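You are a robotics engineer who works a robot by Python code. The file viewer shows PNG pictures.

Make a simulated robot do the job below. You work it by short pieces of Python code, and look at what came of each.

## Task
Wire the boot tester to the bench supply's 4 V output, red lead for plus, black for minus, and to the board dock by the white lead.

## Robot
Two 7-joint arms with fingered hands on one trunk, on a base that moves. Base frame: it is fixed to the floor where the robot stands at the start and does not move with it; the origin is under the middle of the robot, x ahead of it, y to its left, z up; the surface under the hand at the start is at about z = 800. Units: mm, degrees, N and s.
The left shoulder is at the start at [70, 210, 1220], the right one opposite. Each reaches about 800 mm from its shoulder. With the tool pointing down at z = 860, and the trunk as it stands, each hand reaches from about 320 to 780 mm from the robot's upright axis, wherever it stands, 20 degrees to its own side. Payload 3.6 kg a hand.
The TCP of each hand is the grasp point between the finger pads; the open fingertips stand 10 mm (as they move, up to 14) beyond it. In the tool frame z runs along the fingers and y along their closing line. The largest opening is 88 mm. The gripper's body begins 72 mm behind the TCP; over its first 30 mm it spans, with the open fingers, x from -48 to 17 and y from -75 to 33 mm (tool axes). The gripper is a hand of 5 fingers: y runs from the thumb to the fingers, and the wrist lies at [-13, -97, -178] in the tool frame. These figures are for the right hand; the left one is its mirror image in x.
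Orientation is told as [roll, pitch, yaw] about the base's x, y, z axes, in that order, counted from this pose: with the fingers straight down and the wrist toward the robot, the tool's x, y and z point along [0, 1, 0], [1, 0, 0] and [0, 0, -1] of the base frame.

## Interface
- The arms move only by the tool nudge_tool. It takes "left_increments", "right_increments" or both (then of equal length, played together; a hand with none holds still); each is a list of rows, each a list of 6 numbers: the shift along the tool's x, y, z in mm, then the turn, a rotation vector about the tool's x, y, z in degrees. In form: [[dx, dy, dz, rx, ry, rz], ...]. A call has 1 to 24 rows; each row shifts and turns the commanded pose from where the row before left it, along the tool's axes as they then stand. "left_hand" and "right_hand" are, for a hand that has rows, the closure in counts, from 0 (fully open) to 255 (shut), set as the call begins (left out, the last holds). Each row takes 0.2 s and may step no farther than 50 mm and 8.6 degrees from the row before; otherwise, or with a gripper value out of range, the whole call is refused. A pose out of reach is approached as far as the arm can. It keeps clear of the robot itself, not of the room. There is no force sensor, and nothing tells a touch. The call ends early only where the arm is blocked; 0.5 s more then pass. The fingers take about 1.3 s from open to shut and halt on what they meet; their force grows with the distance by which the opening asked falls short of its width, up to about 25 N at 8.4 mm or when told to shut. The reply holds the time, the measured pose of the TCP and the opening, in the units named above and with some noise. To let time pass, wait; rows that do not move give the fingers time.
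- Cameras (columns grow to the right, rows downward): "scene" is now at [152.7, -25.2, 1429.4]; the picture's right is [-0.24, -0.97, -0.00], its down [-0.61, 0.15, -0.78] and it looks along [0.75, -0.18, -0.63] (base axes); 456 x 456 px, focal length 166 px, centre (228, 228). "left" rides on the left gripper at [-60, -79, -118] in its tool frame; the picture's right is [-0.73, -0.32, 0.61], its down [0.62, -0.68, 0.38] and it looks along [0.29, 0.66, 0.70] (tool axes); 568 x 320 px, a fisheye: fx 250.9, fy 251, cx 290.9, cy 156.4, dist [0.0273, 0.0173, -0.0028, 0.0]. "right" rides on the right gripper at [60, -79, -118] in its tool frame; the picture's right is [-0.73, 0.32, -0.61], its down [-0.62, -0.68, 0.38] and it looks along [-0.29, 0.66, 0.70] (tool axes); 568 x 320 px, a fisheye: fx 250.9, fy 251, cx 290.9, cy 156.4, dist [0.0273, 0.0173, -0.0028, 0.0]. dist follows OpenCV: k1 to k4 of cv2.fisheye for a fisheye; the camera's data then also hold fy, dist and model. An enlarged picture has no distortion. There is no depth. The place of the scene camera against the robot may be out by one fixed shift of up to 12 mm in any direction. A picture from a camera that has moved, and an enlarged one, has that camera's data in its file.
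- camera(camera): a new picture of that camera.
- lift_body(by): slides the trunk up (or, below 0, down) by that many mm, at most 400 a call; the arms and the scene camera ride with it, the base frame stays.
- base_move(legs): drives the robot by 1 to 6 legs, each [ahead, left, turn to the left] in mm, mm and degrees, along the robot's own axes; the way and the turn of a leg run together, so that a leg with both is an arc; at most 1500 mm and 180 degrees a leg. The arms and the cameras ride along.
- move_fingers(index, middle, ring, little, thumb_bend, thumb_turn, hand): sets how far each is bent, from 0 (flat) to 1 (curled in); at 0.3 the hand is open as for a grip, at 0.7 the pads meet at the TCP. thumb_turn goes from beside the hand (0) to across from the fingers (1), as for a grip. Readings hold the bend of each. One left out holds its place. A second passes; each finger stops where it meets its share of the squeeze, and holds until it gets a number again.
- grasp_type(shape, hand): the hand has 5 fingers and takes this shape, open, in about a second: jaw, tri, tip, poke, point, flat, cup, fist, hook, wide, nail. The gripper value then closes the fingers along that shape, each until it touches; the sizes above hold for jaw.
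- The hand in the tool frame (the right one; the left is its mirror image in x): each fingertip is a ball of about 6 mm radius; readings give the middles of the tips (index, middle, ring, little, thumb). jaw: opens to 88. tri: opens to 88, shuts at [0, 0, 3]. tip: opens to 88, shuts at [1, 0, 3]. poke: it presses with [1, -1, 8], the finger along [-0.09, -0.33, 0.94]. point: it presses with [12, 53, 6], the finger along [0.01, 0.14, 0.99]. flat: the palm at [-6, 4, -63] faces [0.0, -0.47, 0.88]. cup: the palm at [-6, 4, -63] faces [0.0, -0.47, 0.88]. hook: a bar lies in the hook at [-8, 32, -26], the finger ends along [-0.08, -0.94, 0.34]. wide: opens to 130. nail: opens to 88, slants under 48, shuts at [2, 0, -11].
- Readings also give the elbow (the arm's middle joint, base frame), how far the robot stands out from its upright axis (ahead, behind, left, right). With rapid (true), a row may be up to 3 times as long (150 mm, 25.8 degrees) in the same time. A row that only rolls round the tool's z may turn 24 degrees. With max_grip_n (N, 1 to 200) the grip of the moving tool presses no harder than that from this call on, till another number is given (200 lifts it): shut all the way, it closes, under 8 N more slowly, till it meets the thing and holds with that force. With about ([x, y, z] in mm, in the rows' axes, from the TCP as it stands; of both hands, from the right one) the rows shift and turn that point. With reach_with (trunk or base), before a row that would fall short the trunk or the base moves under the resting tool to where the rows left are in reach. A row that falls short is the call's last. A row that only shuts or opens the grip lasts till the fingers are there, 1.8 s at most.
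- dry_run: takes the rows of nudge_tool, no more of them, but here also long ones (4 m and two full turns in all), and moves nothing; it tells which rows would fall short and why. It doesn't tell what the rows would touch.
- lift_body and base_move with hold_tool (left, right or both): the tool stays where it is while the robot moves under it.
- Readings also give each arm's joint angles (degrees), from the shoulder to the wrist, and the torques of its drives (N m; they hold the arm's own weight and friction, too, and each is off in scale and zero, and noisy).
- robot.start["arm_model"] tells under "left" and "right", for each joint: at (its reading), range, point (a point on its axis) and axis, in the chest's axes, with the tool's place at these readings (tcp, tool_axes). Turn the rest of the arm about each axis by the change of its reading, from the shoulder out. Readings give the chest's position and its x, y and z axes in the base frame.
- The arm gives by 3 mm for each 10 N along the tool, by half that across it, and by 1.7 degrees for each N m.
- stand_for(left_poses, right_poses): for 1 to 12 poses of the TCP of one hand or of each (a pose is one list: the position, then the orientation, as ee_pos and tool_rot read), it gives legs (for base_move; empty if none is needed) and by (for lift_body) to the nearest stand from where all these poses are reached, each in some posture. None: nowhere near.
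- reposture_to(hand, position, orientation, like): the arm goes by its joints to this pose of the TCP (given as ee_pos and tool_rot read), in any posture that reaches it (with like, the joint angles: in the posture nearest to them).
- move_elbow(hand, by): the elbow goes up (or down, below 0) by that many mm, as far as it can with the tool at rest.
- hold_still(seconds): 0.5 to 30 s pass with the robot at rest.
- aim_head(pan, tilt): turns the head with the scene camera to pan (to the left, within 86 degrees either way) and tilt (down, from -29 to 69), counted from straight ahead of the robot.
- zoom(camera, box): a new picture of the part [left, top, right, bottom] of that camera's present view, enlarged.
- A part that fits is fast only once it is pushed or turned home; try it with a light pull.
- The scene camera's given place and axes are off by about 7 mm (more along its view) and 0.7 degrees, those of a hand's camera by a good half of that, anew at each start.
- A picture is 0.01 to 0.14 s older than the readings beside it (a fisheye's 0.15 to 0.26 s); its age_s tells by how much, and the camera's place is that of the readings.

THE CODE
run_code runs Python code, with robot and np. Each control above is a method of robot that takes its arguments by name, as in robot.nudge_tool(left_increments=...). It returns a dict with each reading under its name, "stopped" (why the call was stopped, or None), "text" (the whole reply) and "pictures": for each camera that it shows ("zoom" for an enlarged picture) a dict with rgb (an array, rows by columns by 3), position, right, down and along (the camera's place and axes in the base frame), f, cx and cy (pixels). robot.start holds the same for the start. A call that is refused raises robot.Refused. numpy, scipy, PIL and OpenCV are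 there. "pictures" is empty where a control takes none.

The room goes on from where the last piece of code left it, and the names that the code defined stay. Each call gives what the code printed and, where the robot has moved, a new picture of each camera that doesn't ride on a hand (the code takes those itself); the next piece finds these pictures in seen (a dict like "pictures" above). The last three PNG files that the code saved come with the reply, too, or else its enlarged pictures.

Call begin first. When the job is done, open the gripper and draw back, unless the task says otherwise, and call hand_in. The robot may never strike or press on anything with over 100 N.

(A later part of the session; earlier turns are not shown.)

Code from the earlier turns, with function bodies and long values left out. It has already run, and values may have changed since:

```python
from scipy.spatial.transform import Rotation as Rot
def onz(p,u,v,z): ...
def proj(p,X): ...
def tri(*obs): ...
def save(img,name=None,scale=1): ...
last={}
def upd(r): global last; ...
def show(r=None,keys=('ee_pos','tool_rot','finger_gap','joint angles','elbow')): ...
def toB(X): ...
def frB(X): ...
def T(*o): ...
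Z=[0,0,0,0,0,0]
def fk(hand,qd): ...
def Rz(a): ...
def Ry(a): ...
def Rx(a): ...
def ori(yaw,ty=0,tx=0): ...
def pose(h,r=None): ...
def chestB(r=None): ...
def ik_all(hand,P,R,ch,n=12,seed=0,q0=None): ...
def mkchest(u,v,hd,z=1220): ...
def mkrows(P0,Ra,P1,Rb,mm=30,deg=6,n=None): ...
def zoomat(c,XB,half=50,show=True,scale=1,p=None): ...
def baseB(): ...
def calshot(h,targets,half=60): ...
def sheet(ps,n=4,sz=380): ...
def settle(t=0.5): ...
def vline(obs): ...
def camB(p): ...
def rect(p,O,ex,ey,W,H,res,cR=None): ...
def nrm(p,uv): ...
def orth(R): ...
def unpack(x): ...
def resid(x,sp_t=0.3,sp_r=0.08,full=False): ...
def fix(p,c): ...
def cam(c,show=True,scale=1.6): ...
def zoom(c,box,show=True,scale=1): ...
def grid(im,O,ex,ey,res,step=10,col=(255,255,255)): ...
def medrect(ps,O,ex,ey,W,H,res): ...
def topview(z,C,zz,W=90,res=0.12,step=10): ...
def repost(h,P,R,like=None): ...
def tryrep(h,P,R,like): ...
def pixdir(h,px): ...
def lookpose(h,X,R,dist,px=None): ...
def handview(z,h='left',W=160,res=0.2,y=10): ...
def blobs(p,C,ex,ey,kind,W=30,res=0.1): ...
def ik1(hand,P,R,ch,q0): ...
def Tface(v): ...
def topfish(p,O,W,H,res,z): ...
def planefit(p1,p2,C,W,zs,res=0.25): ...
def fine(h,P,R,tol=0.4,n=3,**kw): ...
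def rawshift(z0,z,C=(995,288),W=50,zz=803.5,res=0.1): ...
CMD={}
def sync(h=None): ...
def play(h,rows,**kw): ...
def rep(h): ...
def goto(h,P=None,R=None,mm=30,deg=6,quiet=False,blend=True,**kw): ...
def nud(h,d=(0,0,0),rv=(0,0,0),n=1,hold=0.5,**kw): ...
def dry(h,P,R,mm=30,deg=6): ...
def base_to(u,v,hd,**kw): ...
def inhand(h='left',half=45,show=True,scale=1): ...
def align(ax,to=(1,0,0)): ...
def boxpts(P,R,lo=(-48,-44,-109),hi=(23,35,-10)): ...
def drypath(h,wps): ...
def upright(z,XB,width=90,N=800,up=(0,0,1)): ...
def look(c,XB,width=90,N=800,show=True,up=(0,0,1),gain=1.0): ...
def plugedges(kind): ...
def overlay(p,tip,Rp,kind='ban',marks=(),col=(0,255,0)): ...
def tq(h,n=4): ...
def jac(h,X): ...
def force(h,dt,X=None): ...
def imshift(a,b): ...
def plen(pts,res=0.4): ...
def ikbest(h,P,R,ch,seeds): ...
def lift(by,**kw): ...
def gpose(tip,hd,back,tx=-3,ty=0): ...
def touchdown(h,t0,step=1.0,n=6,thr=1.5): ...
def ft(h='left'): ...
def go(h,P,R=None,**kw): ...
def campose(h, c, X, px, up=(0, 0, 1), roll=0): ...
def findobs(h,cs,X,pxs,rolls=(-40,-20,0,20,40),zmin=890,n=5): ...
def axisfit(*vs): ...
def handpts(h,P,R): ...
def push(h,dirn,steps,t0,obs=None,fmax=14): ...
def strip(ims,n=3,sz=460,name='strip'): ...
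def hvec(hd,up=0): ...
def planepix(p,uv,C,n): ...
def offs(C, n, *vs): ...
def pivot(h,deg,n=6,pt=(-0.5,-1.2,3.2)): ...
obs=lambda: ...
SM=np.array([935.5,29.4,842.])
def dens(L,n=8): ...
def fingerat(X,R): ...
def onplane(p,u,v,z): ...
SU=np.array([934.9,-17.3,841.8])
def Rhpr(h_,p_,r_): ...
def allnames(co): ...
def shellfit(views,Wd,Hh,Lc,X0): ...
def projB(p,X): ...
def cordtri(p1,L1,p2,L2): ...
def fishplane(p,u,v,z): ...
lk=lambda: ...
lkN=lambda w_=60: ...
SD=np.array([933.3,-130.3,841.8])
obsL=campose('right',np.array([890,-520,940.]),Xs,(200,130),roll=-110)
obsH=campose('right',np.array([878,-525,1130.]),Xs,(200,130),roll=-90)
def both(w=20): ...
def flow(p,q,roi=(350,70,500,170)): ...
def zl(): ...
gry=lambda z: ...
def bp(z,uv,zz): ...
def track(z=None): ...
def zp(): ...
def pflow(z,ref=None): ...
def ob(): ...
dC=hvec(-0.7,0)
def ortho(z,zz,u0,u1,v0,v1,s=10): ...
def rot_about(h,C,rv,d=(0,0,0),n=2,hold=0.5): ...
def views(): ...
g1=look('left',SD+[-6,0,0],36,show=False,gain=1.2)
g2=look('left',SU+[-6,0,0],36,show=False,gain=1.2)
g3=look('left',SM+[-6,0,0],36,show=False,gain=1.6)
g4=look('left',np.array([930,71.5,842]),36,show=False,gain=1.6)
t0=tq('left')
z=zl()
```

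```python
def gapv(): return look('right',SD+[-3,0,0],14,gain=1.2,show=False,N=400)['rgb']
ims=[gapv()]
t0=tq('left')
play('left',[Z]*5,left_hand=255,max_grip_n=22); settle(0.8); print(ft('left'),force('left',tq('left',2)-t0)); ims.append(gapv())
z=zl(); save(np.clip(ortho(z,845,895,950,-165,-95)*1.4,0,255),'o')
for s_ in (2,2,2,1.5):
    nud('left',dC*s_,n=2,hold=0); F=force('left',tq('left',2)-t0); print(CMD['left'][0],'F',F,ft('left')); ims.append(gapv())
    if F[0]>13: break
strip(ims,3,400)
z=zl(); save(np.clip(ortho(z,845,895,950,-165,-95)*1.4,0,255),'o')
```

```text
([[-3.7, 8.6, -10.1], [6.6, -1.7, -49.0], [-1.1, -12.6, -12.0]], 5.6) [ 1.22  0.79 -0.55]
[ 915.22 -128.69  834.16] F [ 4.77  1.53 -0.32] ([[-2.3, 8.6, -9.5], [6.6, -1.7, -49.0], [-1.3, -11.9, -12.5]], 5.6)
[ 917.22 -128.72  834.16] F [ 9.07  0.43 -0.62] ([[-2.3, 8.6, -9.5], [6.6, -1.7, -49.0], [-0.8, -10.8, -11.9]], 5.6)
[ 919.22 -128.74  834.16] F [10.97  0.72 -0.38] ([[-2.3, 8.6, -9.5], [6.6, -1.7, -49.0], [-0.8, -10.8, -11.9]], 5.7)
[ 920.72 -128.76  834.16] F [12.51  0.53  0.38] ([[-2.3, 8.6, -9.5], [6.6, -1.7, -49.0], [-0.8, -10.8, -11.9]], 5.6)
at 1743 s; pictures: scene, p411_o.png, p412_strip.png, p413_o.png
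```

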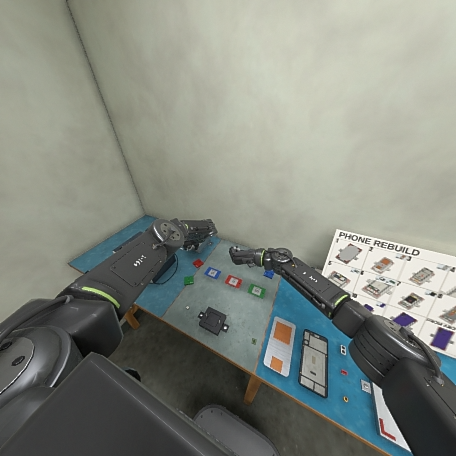

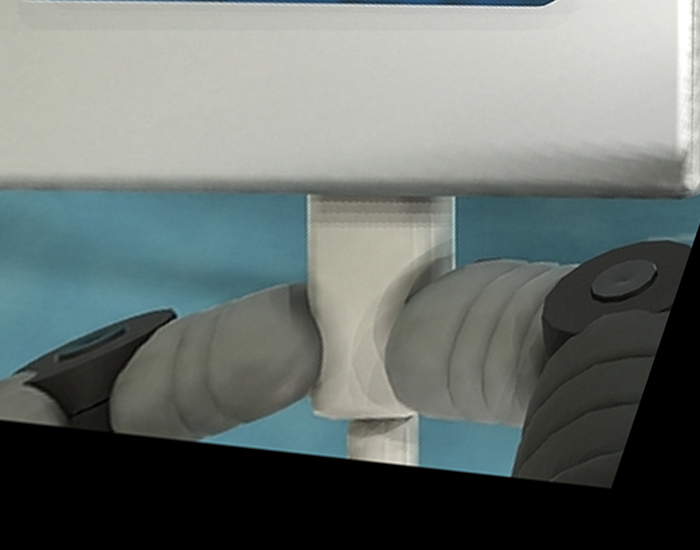

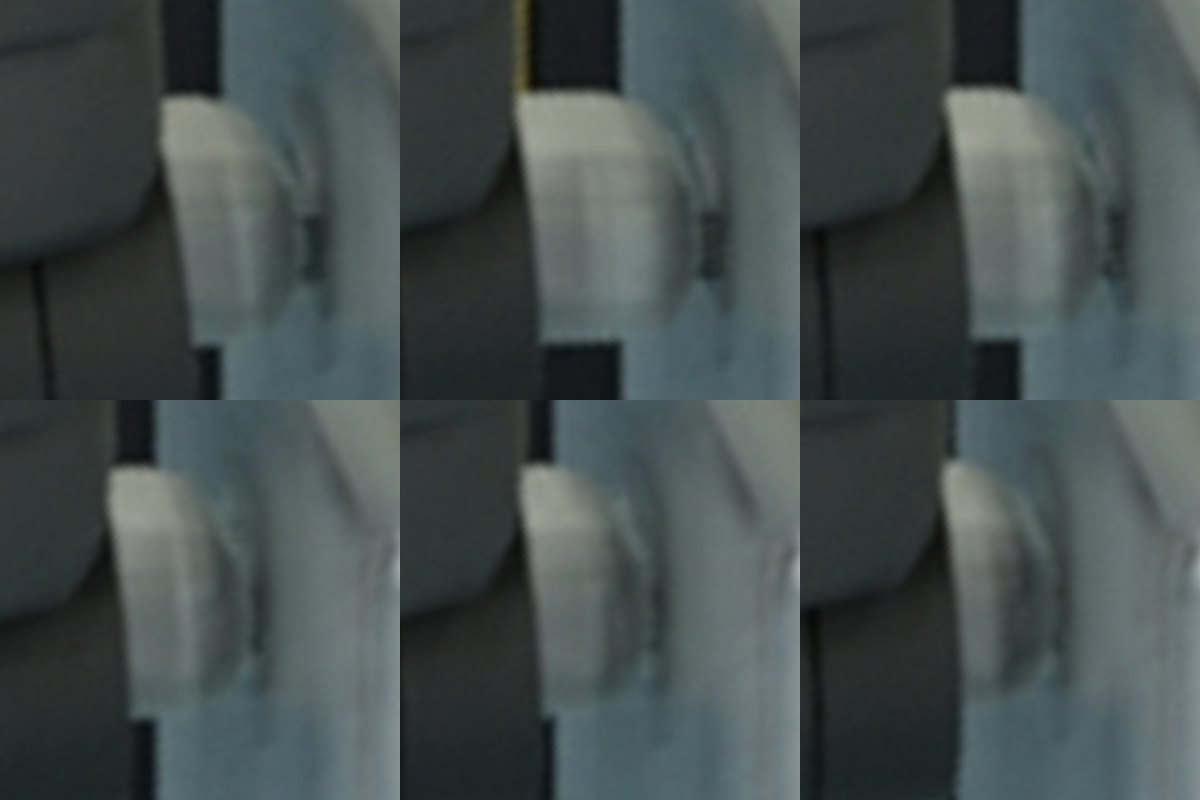

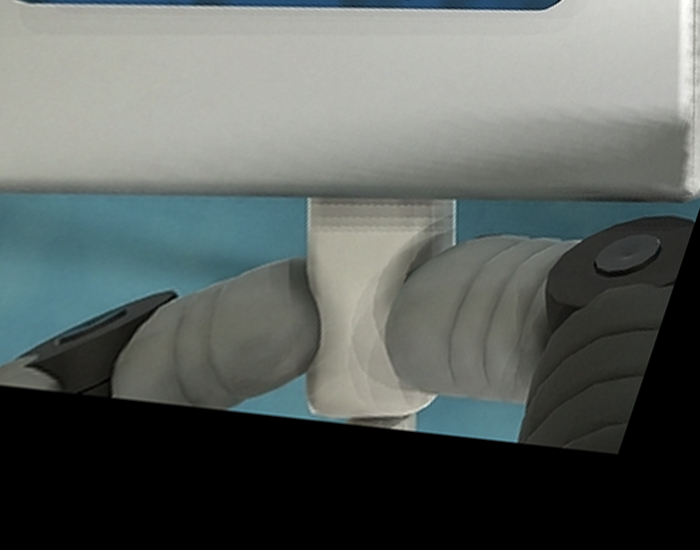

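```python
ims=[]
for s_ in (1.5,1.5):
    nud('left',dC*s_,n=2,hold=0); F=force('left',tq('left',2)-t0); print(CMD['left'][0],'F',F,ft('left')); ims.append(gapv())
    if F[0]>16: break
z=zl(); save(np.clip(ortho(z,845,895,950,-165,-95)*1.4,0,255),'o')
for s_ in (-2.5,-2,-1.5,-1):
    nud('left',dC*s_,n=2,hold=0); F=force('left',tq('left',2)-t0); print(CMD['left'][0],'F',F,ft('left')); ims.append(gapv())
    if F[0]<3: break
strip(ims,3,400)
z=zl(); save(np.clip(ortho(z,845,895,950,-165,-95)*1.4,0,255),'o')
```

```text
[ 922.22 -128.78  834.16] F [14.33  2.04  0.32] ([[-2.3, 8.6, -9.5], [6.6, -1.7, -49.0], [-1.1, -11.3, -11.6]], 5.7)
[ 923.72 -128.8   834.16] F [14.77  2.94  0.2 ] ([[-2.3, 8.6, -9.5], [6.6, -1.7, -49.0], [-1.1, -11.3, -11.6]], 5.6)
[ 921.22 -128.76  834.16] F [8.72 0.96 2.27] ([[-2.3, 8.6, -9.5], [6.6, -1.7, -49.0], [-2.6, -12.3, -12.3]], 5.6)
[ 919.22 -128.74  834.16] F [6.2  2.56 0.46] ([[-2.3, 8.6, -9.5], [6.6, -1.7, -49.0], [-3.0, -12.0, -11.3]], 5.9)
[ 917.72 -128.72  834.16] F [3.47 1.5  1.5 ] ([[-2.3, 8.6, -9.5], [6.6, -1.7, -49.0], [-4.2, -12.2, -12.3]], 5.9)
[ 916.72 -128.71  834.16] F [-1.45  2.77  2.34] ([[-2.3, 8.6, -9.5], [6.6, -1.7, -49.0], [-4.2, -12.2, -12.3]], 5.5)
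at 1753 s; pictures: scene, p414_o.png, p415_strip.png, p416_o.png
```

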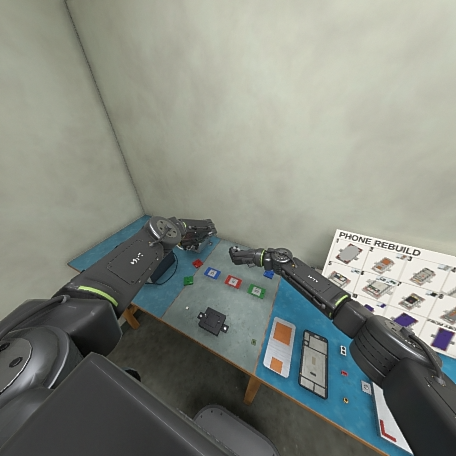

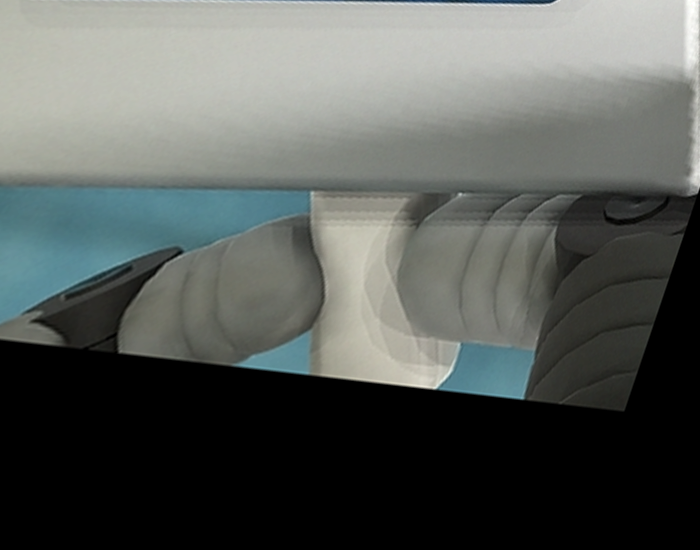

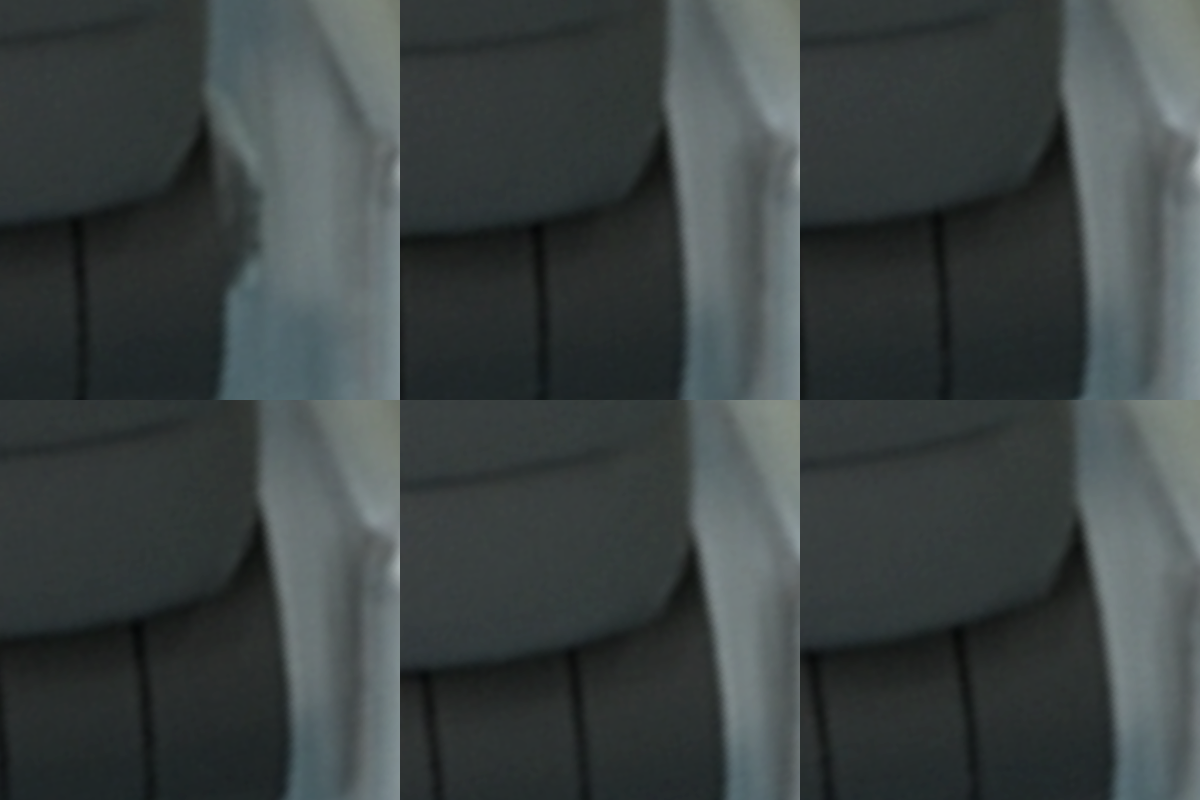

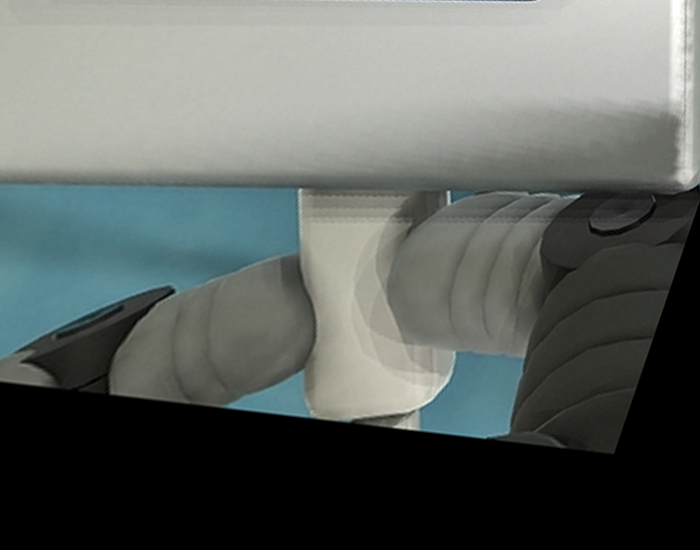

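```python
nud('left',dC*2.5+np.array([0,-0.7,-0.5]),n=2,hold=0); F=force('left',tq('left',2)-t0); print(CMD['left'][0],'F',F,ft('left'))
play('left',[Z]*5,left_hand=180); settle(0.5); print(ft('left'), force('left',tq('left',2)-t0))
nud('left',(-5,0,0),n=2)
gv=gapv()
nud('left',(0,0,14),n=4); nud('left',(0,0,30),n=5)
strip([gv,gapv()],2,500)
go('left',np.array([914.,-130,965]),mm=15); go('left',np.array([868.,-100,965]),mm=15); settle(0.6)
g1b=look('left',SD+[-6,0,0],36,show=False,gain=1.2); g2b=look('left',SU+[-6,0,0],36,show=False,gain=1.2)
strip([g['rgb'] for g in (g1,g2,g1b,g2b)],2,600)
```

```text
[ 919.22 -129.44  833.66] F [ 3.21  1.45 -1.11] ([[-2.3, 8.6, -9.5], [6.6, -1.7, -49.0], [-2.8, -12.1, -11.6]], 5.5)
([[-1.9, 19.1, -9.1], [6.6, -2.7, -40.4], [-1.7, -19.0, -11.2]], 25.7) [-0.07  0.14 -0.08]
left cmd [ 914. -130.  965.] read-cmd [-0.94  0.24  0.9 ] rot [-0.05  0.05  0.11] q [ 100.   37. -134.   60.   79.  -82.  127.] elb [ 639. -215. 1254.] gap 25.7
left cmd [ 868. -100.  965.] read-cmd [-0.91 -2.74  1.  ] rot [ 0.03 -0.27  0.04] q [ 108.   46. -140.   75.   76.  -81.  132.] elb [ 605. -170. 1273.] gap 25.7
at 1768 s; pictures: scene, p417_strip.png, p418_strip.png
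```

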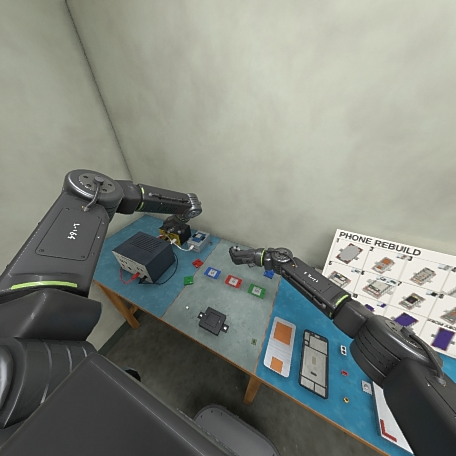

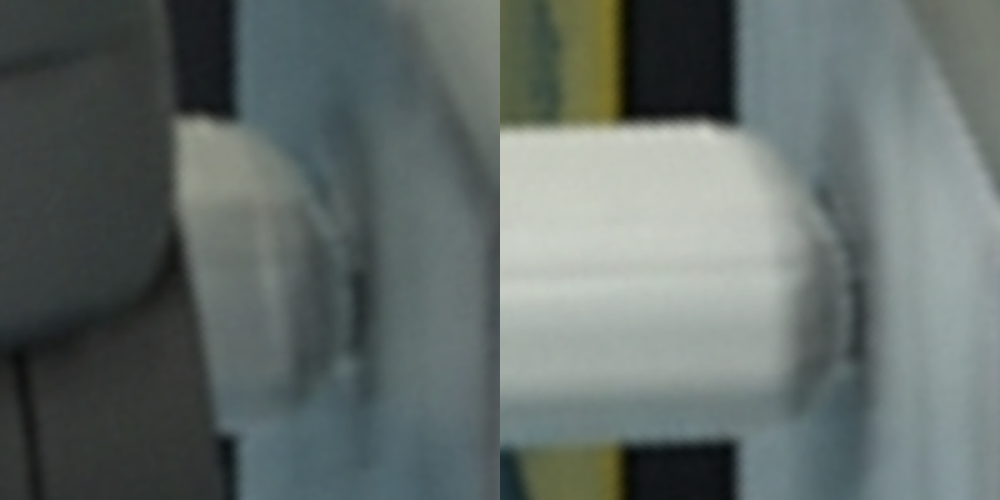

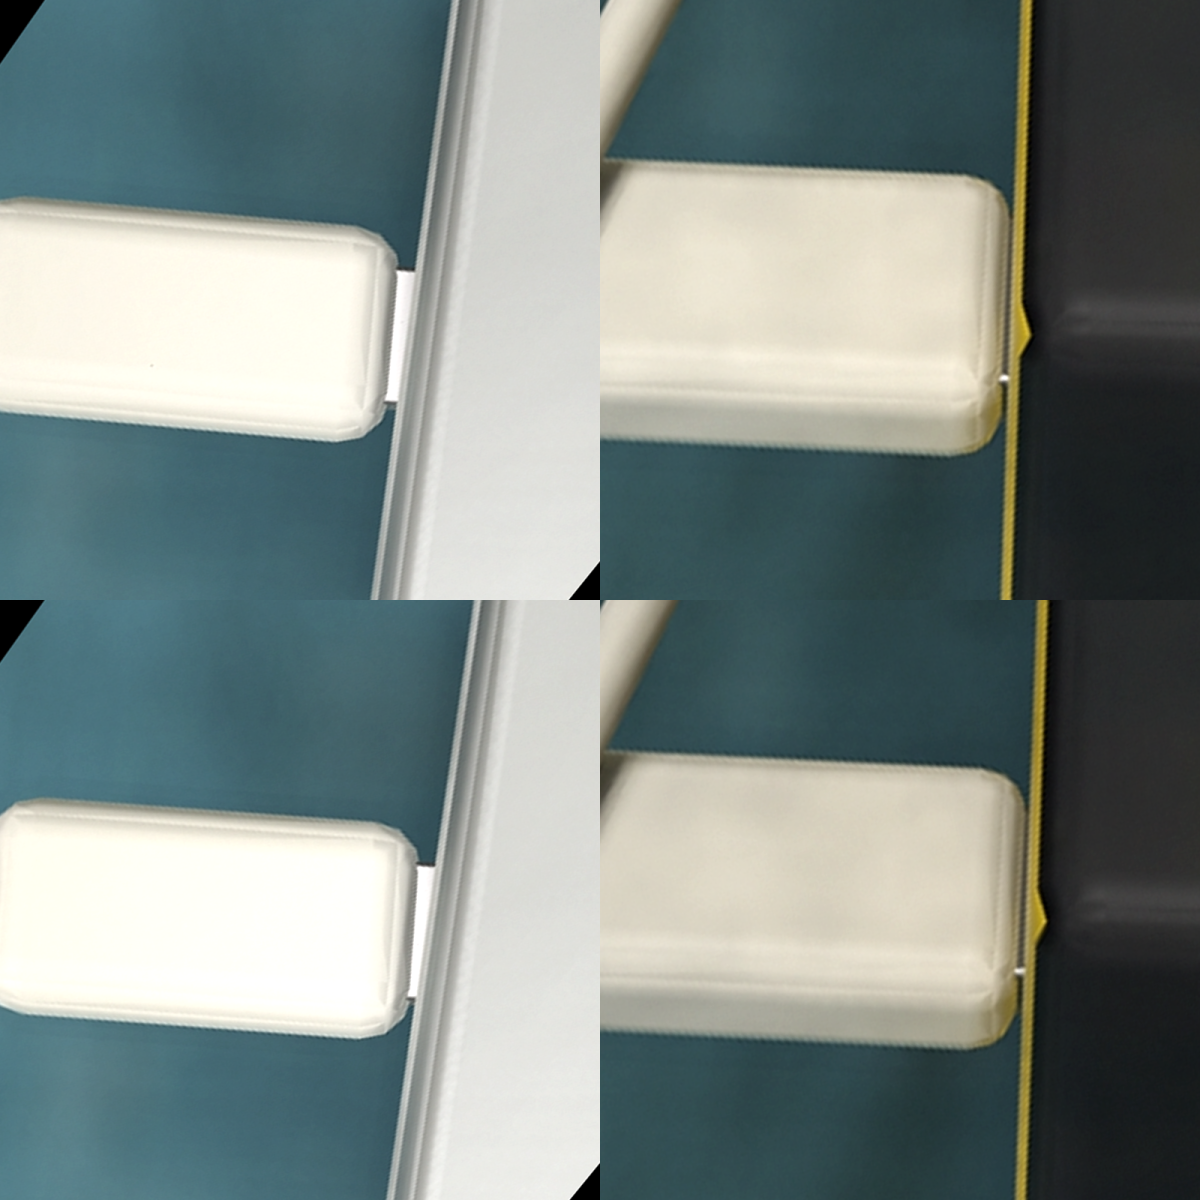

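```python
go('left',np.array([868.,-100,1000]),mm=15)
tg=np.array([680,-40,841.5])
for cp in ([675,-430,990],[680,-470,1000],[660,-450,1020]):
    for rl in (0,15,-15):
        P_,R_=campose('right',np.array(cp,float),tg,(200,130),roll=rl)
        print(cp,rl,np.round(P_),dry('right',P_,R_)[:110])
print(obsL[0],obsH[0])
zs=look('scene',np.array([690,-10,860]),260,gain=1.3)
```

```text
left cmd [ 868. -100. 1000.] read-cmd [ 0.72 -1.39  0.6 ] rot [-0.02  0.04 -0.06] q [ 114.   45. -145.   76.   80.  -81.  130.] elb [ 603. -176. 1300.] gap 25.7
[675, -430, 990] 0 [ 743. -304.  934.] every row is in reach
[675, -430, 990] 15 [ 739. -310.  918.] every row is in reach
[675, -430, 990] -15 [ 743. -297.  951.] every row is in reach
[680, -470, 1000] 0 [ 747. -342.  946.] every row is in reach
[680, -470, 1000] 15 [ 743. -348.  930.] every row is in reach
[680, -470, 1000] -15 [ 746. -336.  962.] every row is in reach
[660, -450, 1020] 0 [ 733. -329.  958.] every row is in reach
[660, -450, 1020] 15 [ 728. -335.  943.] every row is in reach
[660, -450, 1020] -15 [ 733. -322.  974.] every row is in reach
[ 887.21 -368.68  969.32] [ 902.8  -375.34 1102.59]
at 1769 s; pictures: scene, p419_uscene.png
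```

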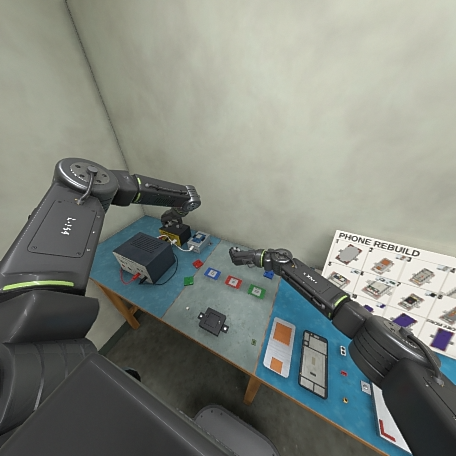

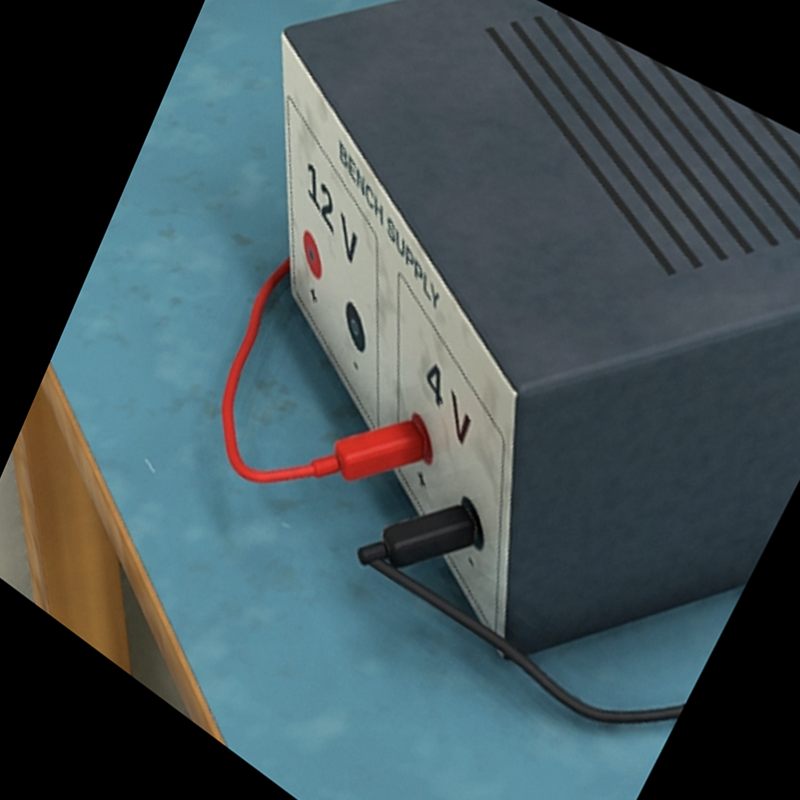

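```python
P_,R_=campose('right',np.array([680,-460,1040.]),tg,(200,130),roll=-10)
print(P_)
go('right',P_,R_,mm=20); settle(0.6)
s1=look('right',np.array([684,-40,841.5]),70,gain=1.5)
cam('right'); cam('left')
```

```text
[ 746.93 -332.43  985.11]
right cmd [ 746.93 -332.43  985.11] read-cmd [-1.14 -0.68  0.39] rot [-0.18  0.17 -0.04] q [  88.   -0. -113.   84.    8.    3.   75.] elb [ 687. -772. 1206.] gap 0.2
at 1773 s; pictures: scene, p420_uright.png, p421_right.png, p422_left.png
```

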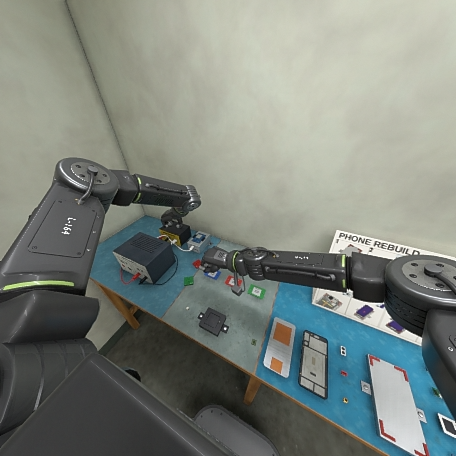

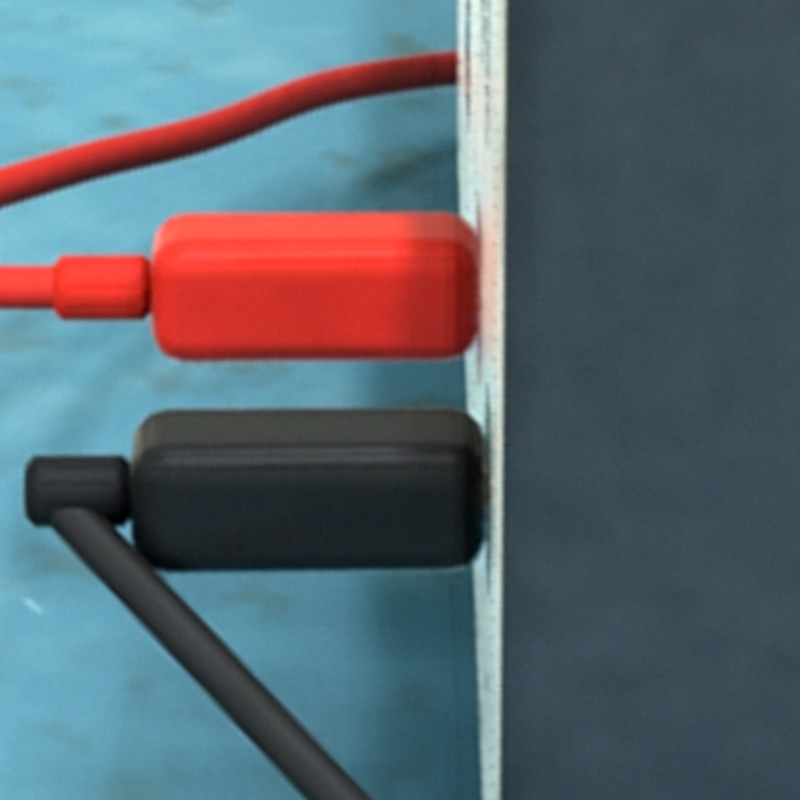

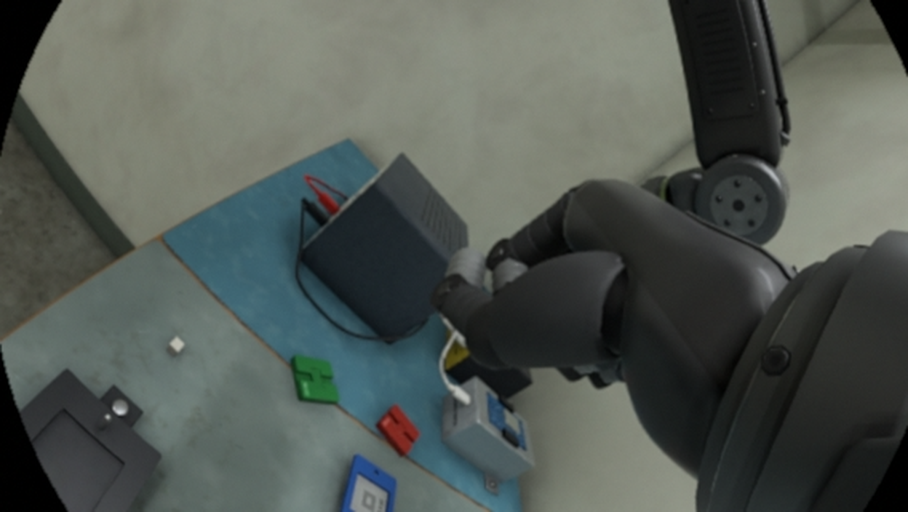

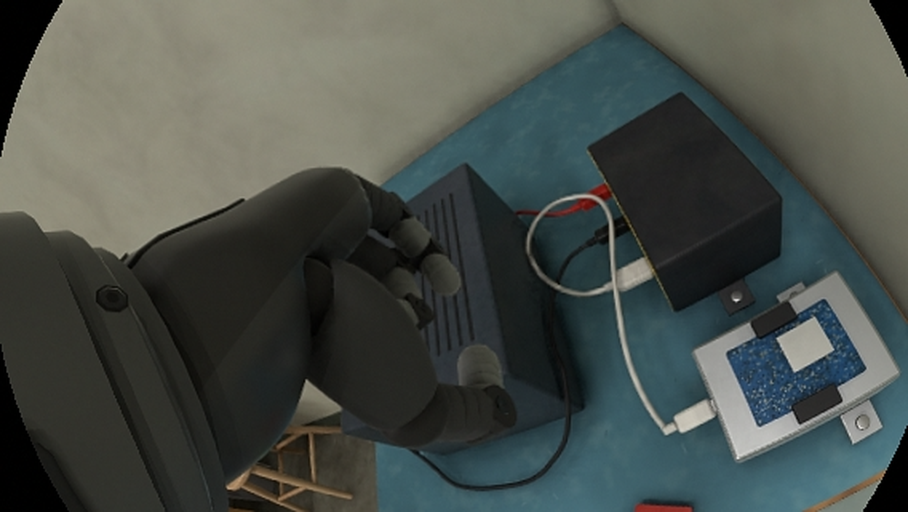

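```python
Pr=CMD['right'][0]
print(dry('right',np.array([760,-480,1120.]),CMD['right'][1]))
go('right',np.array([760,-480,1120.]),mm=20)
go('left',np.array([800.,-100,1060]),mm=20); settle(0.6)
cam('left')
tl=look('left',np.array([930,28,845]),150,gain=1.4)
```

```text
every row is in reach
right cmd [ 760. -480. 1120.] read-cmd [-0.81 -0.03 -0.1 ] rot [-0.11  0.1  -0.03] q [ 114.   25. -119.  107.   13.   13.   81.] elb [ 652. -906. 1331.] gap 0.2
SKIP [ 800. -100. 1060.] left hand would fall short: row 1, 2, 3, 4 (row 1: joint 3, 6 at its end (1 is at the shoulder); short by 12.0 mm and 0.0 degrees; another posture of the arm reaches the last pose; with reach_with the robot looks for a place from which the rows are in reach)
at 1777 s; pictures: scene, p423_left.png, p424_uleft.png
```

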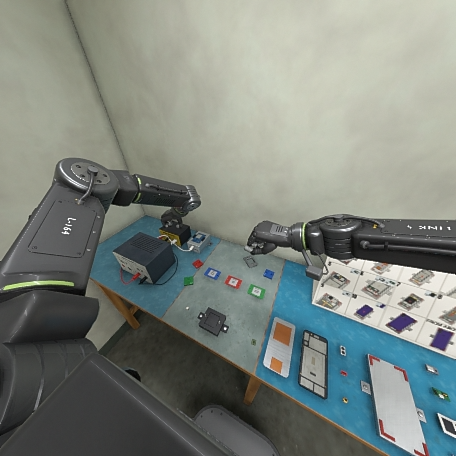

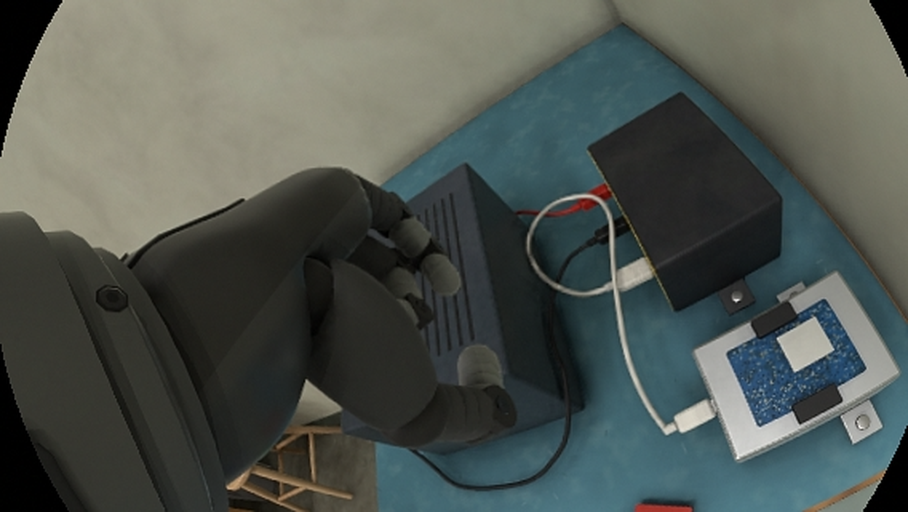

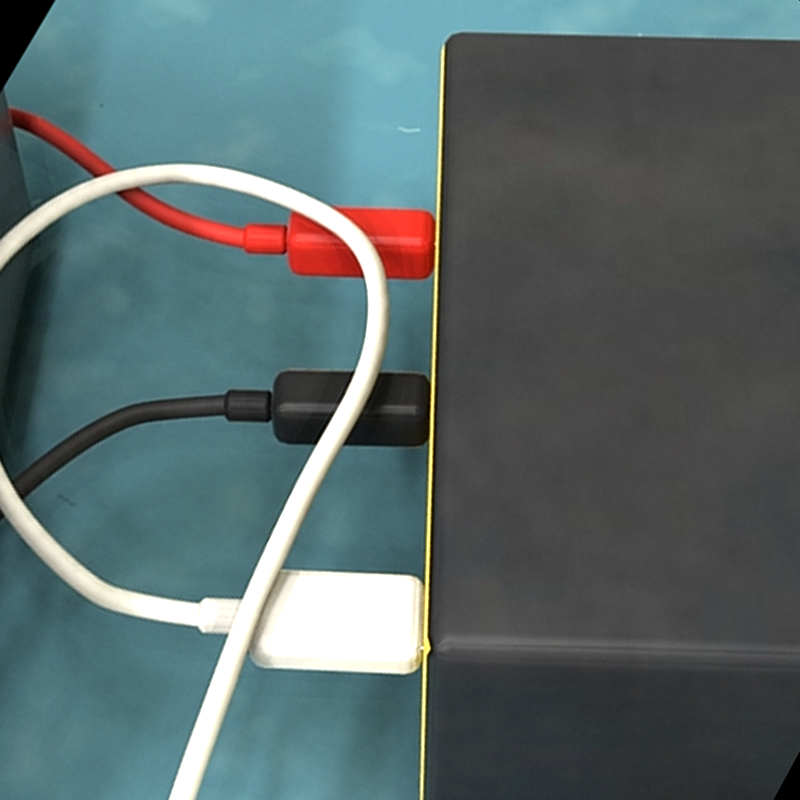

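```python
print(last['trunk travel left (down, up)'])
lift(100); sync(); rep('left'); rep('right')
PL,RL=CMD['left']
for P_,R_ in [(np.array([800.,-100,1100]),RL),(np.array([820.,-130,1090]),Rot.from_rotvec([0,0,-20],degrees=True).as_matrix()@RL),(np.array([760.,-200,1090]),ori(50,-15,0)),(np.array([700.,-280,1090]),ori(20,-30,0)),(np.array([700.,-280,1100]),ori(0,-30,0))]:
    print(P_,dry('left',P_,R_)[:160])
```

```text
[-764.0, 176.0]
chest [ 315.95 -587.77 1328.7 ] L [ 868.84 -100.28 1099.7 ] R [ 759.77 -478.74 1221.7 ]
left cmd [ 868.84 -100.28 1099.7 ] read-cmd [0. 0. 0.] rot [0. 0. 0.] q [ 114.   45. -145.   75.   79.  -81.  130.] elb [ 600. -176. 1399.] gap 25.7
right cmd [ 759.77 -478.74 1221.7 ] read-cmd [0. 0. 0.] rot [0. 0. 0.] q [ 113.   25. -118.  107.    9.   13.   84.] elb [ 653. -904. 1429.] gap 0.2
[ 800. -100. 1100.] left hand would fall short: row 1, 2, 3 (row 1: joint 3, 6 at its end (1 is at the shoulder); short by 7.0 mm and 0.0 degrees; another posture of the arm reache
[ 820. -130. 1090.] every row is in reach
[ 760. -200. 1090.] every row is in reach
[ 700. -280. 1090.] every row is in reach
[ 700. -280. 1100.] every row is in reach
at 1779 s; pictures: scene
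```

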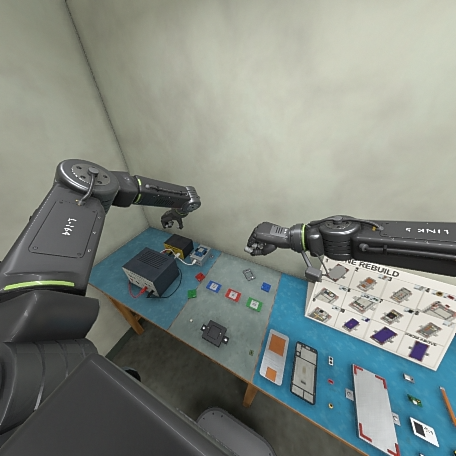

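```python
go('left',np.array([760.,-200,1090]),ori(50,-15,0),mm=15)
cam('left'); 
try: tl=look('left',np.array([930,28,845]),150,gain=1.4)
except Exception as e: print(e)
go('left',np.array([700.,-280,1110]),ori(20,-30,0),mm=15)
upd(robot.grasp_type(shape='jaw',hand='left')); upd(robot.grasp_type(shape='jaw',hand='right'))
play('left',[Z]*3,left_hand=0); play('right',[Z]*3,right_hand=0)
settle(4); rep('left'); rep('right')
fs=look('scene',np.array([810,-40,830]),480,gain=1.2)
```

```text
left cmd [ 760. -200. 1090.] read-cmd [-4.17 -0.07 -0.8 ] rot [ 0.4   0.32 -0.2 ] q [ 126.   89. -140.  130.   41.  -70.  107.] elb [ 416.  -73. 1325.] gap 25.7
left cmd [ 700. -280. 1110.] read-cmd [-0.06 -0.44  0.4 ] rot [0.28 0.1  0.2 ] q [ 108.  108. -121.  141.   53.  -44.   76.] elb [ 319.  -77. 1288.] gap 25.7
left cmd [ 699.97 -280.17 1110.16] read-cmd [-0.12 -0.61  0.04] rot [0.17 0.06 0.12] q [ 108.  108. -121.  141.   53.  -44.   76.] elb [ 318.  -78. 1287.] gap 82.2
right cmd [ 759.77 -478.74 1221.7 ] read-cmd [ 0.19 -0.78 -1.2 ] rot [0. 0. 0.] q [ 114.   25. -118.  107.    9.   13.   85.] elb [ 650. -905. 1425.] gap 86.9
at 1792 s; pictures: scene, p425_left.png, p426_uleft.png, p427_uscene.png
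```

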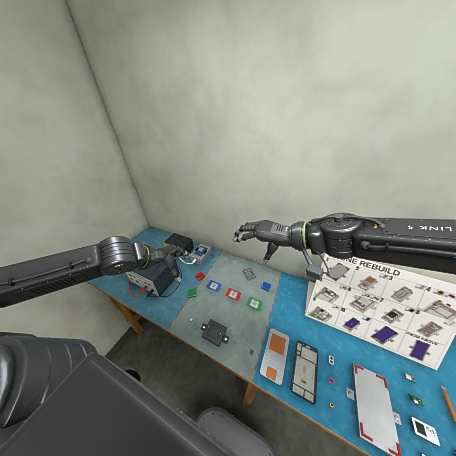

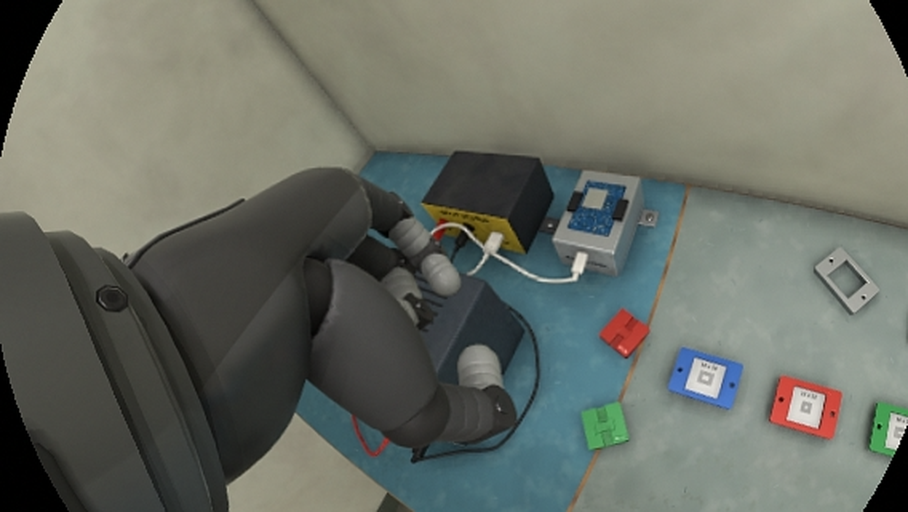

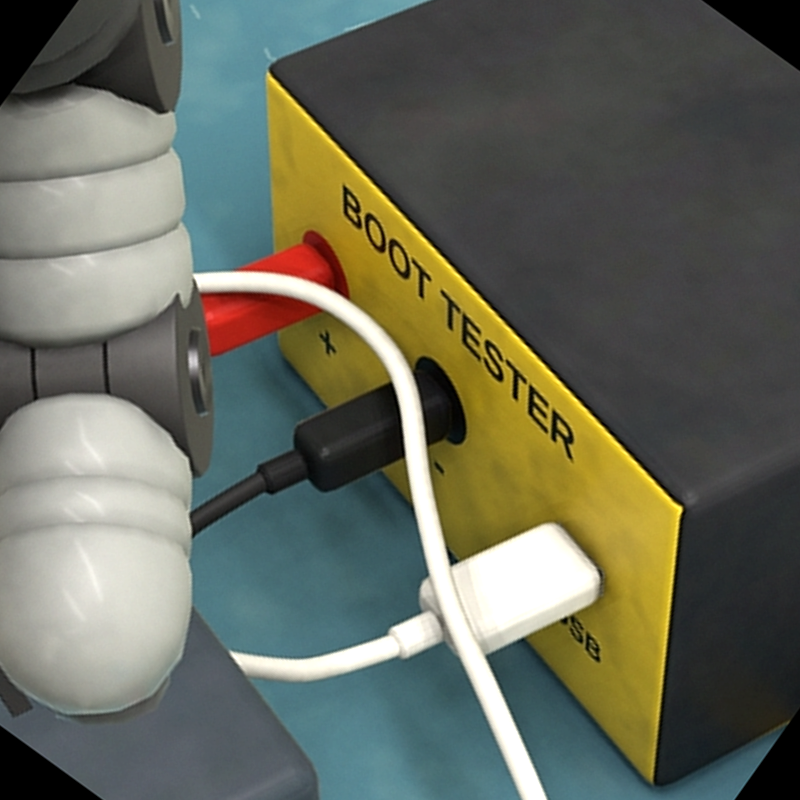

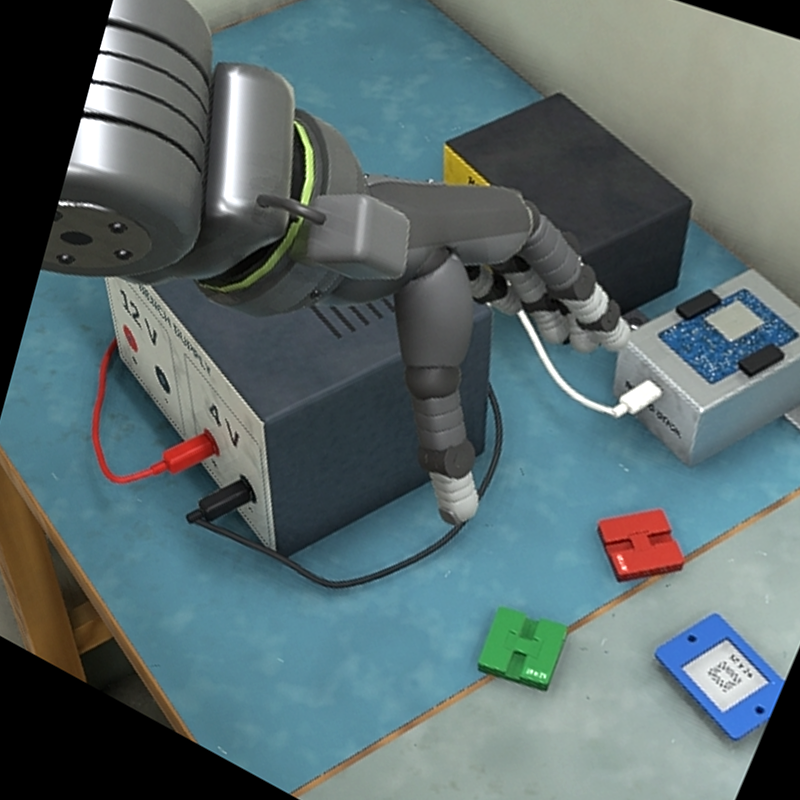

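```python
for P_,R_ in [(np.array([700.,-200,1290]),ori(10,-60,0)),(np.array([720.,-280,1280]),ori(10,-55,0)),(np.array([720.,-280,1250]),ori(20,-30,0))]:
    if go('left',P_,R_,mm=15): break
settle(1.0)
fs=look('scene',np.array([810,-40,830]),480,gain=1.2)
def ortho2(z,zz,s=1.2):
    return ortho(z,zz,560,1090,-620,260,s)
sn=cam('scene',False); s0_=robot.start['pictures']['scene']
save(np.vstack([ortho2(s0_,803),ortho2(sn,803)]),'cmp')
```

```text
left cmd [ 700. -200. 1290.] read-cmd [ 2.4   0.34 -2.2 ] rot [ 0.15 -0.28  0.  ] q [ 121.  114. -102.  114.  128.  -57.   27.] elb [ 299.  -86. 1270.] gap 82.2
at 1796 s; pictures: scene, p428_uscene.png, p429_cmp.png
```

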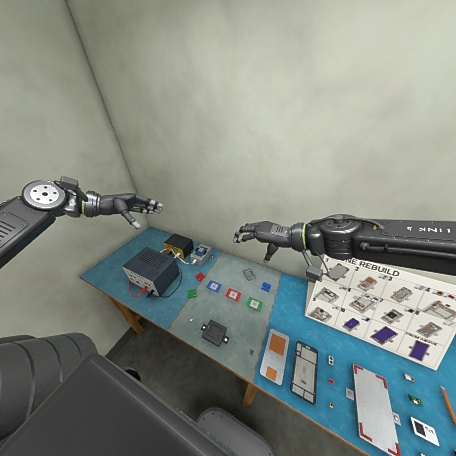

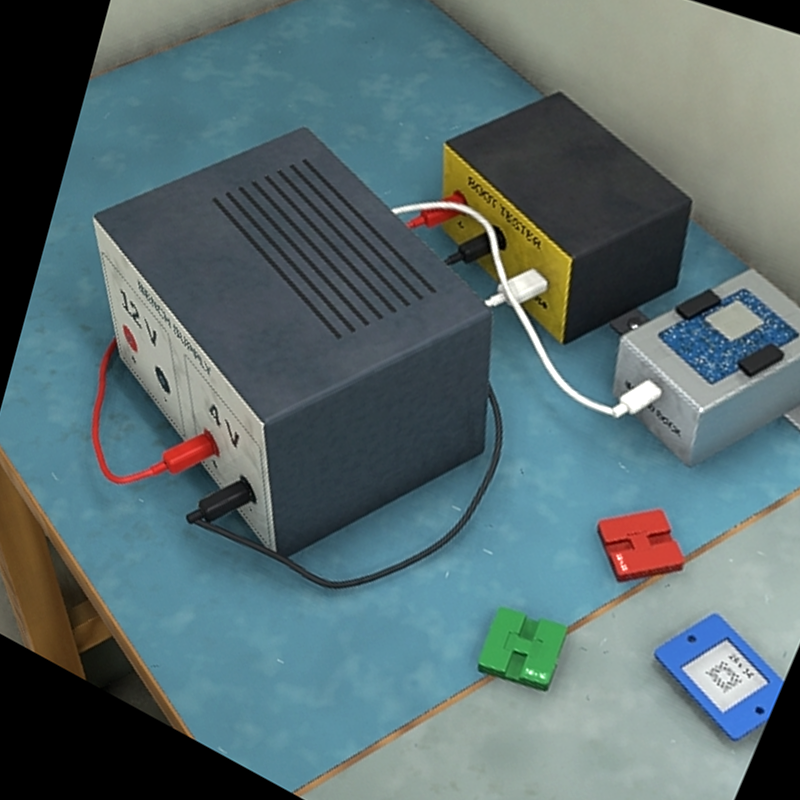

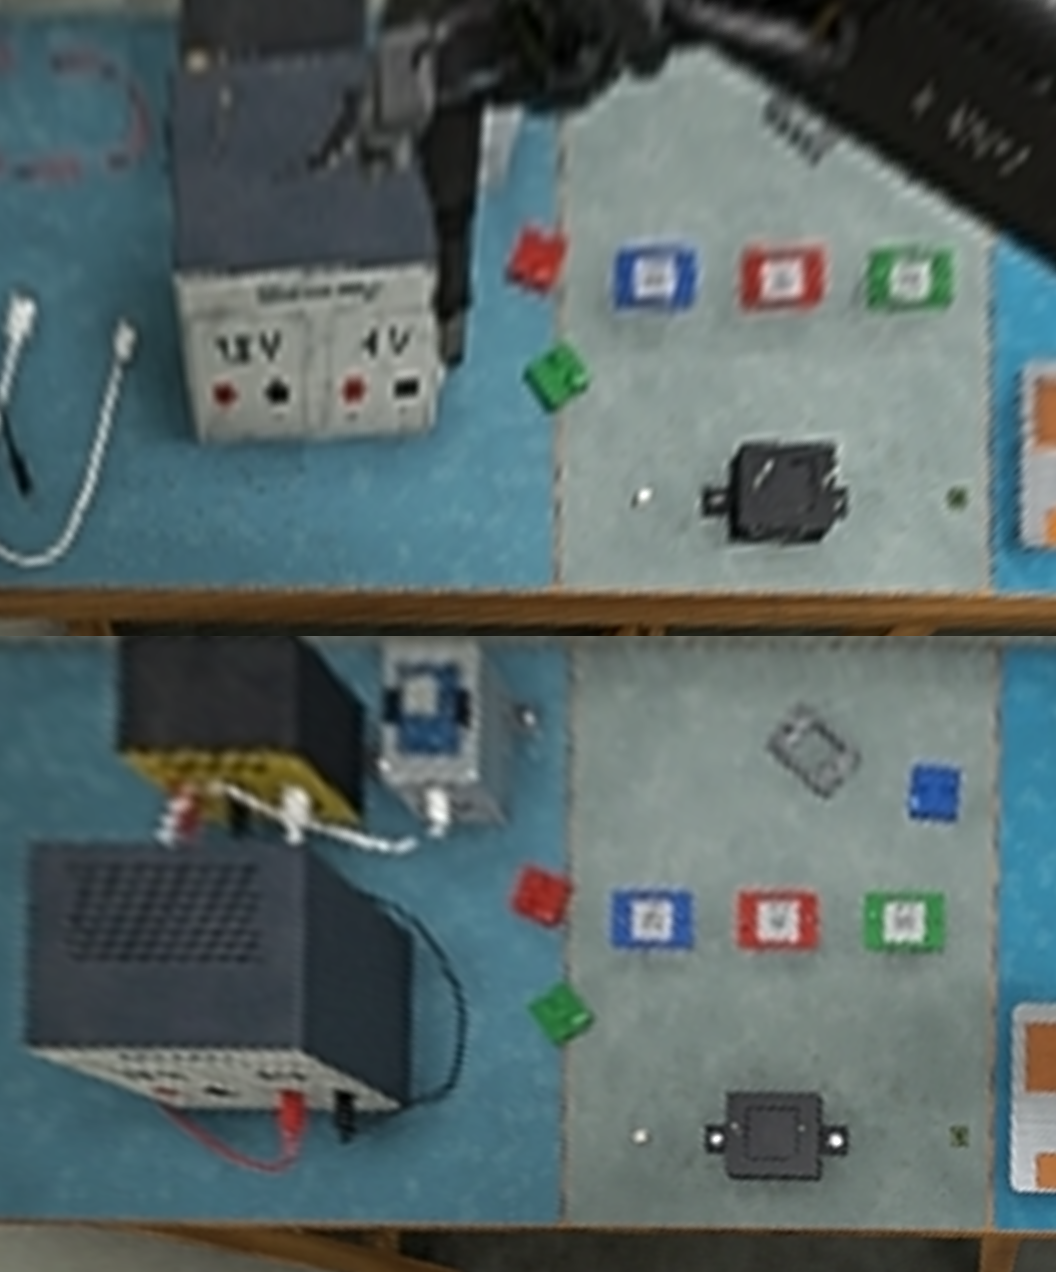

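Request:
hand_in()

```text
Handed in.
```

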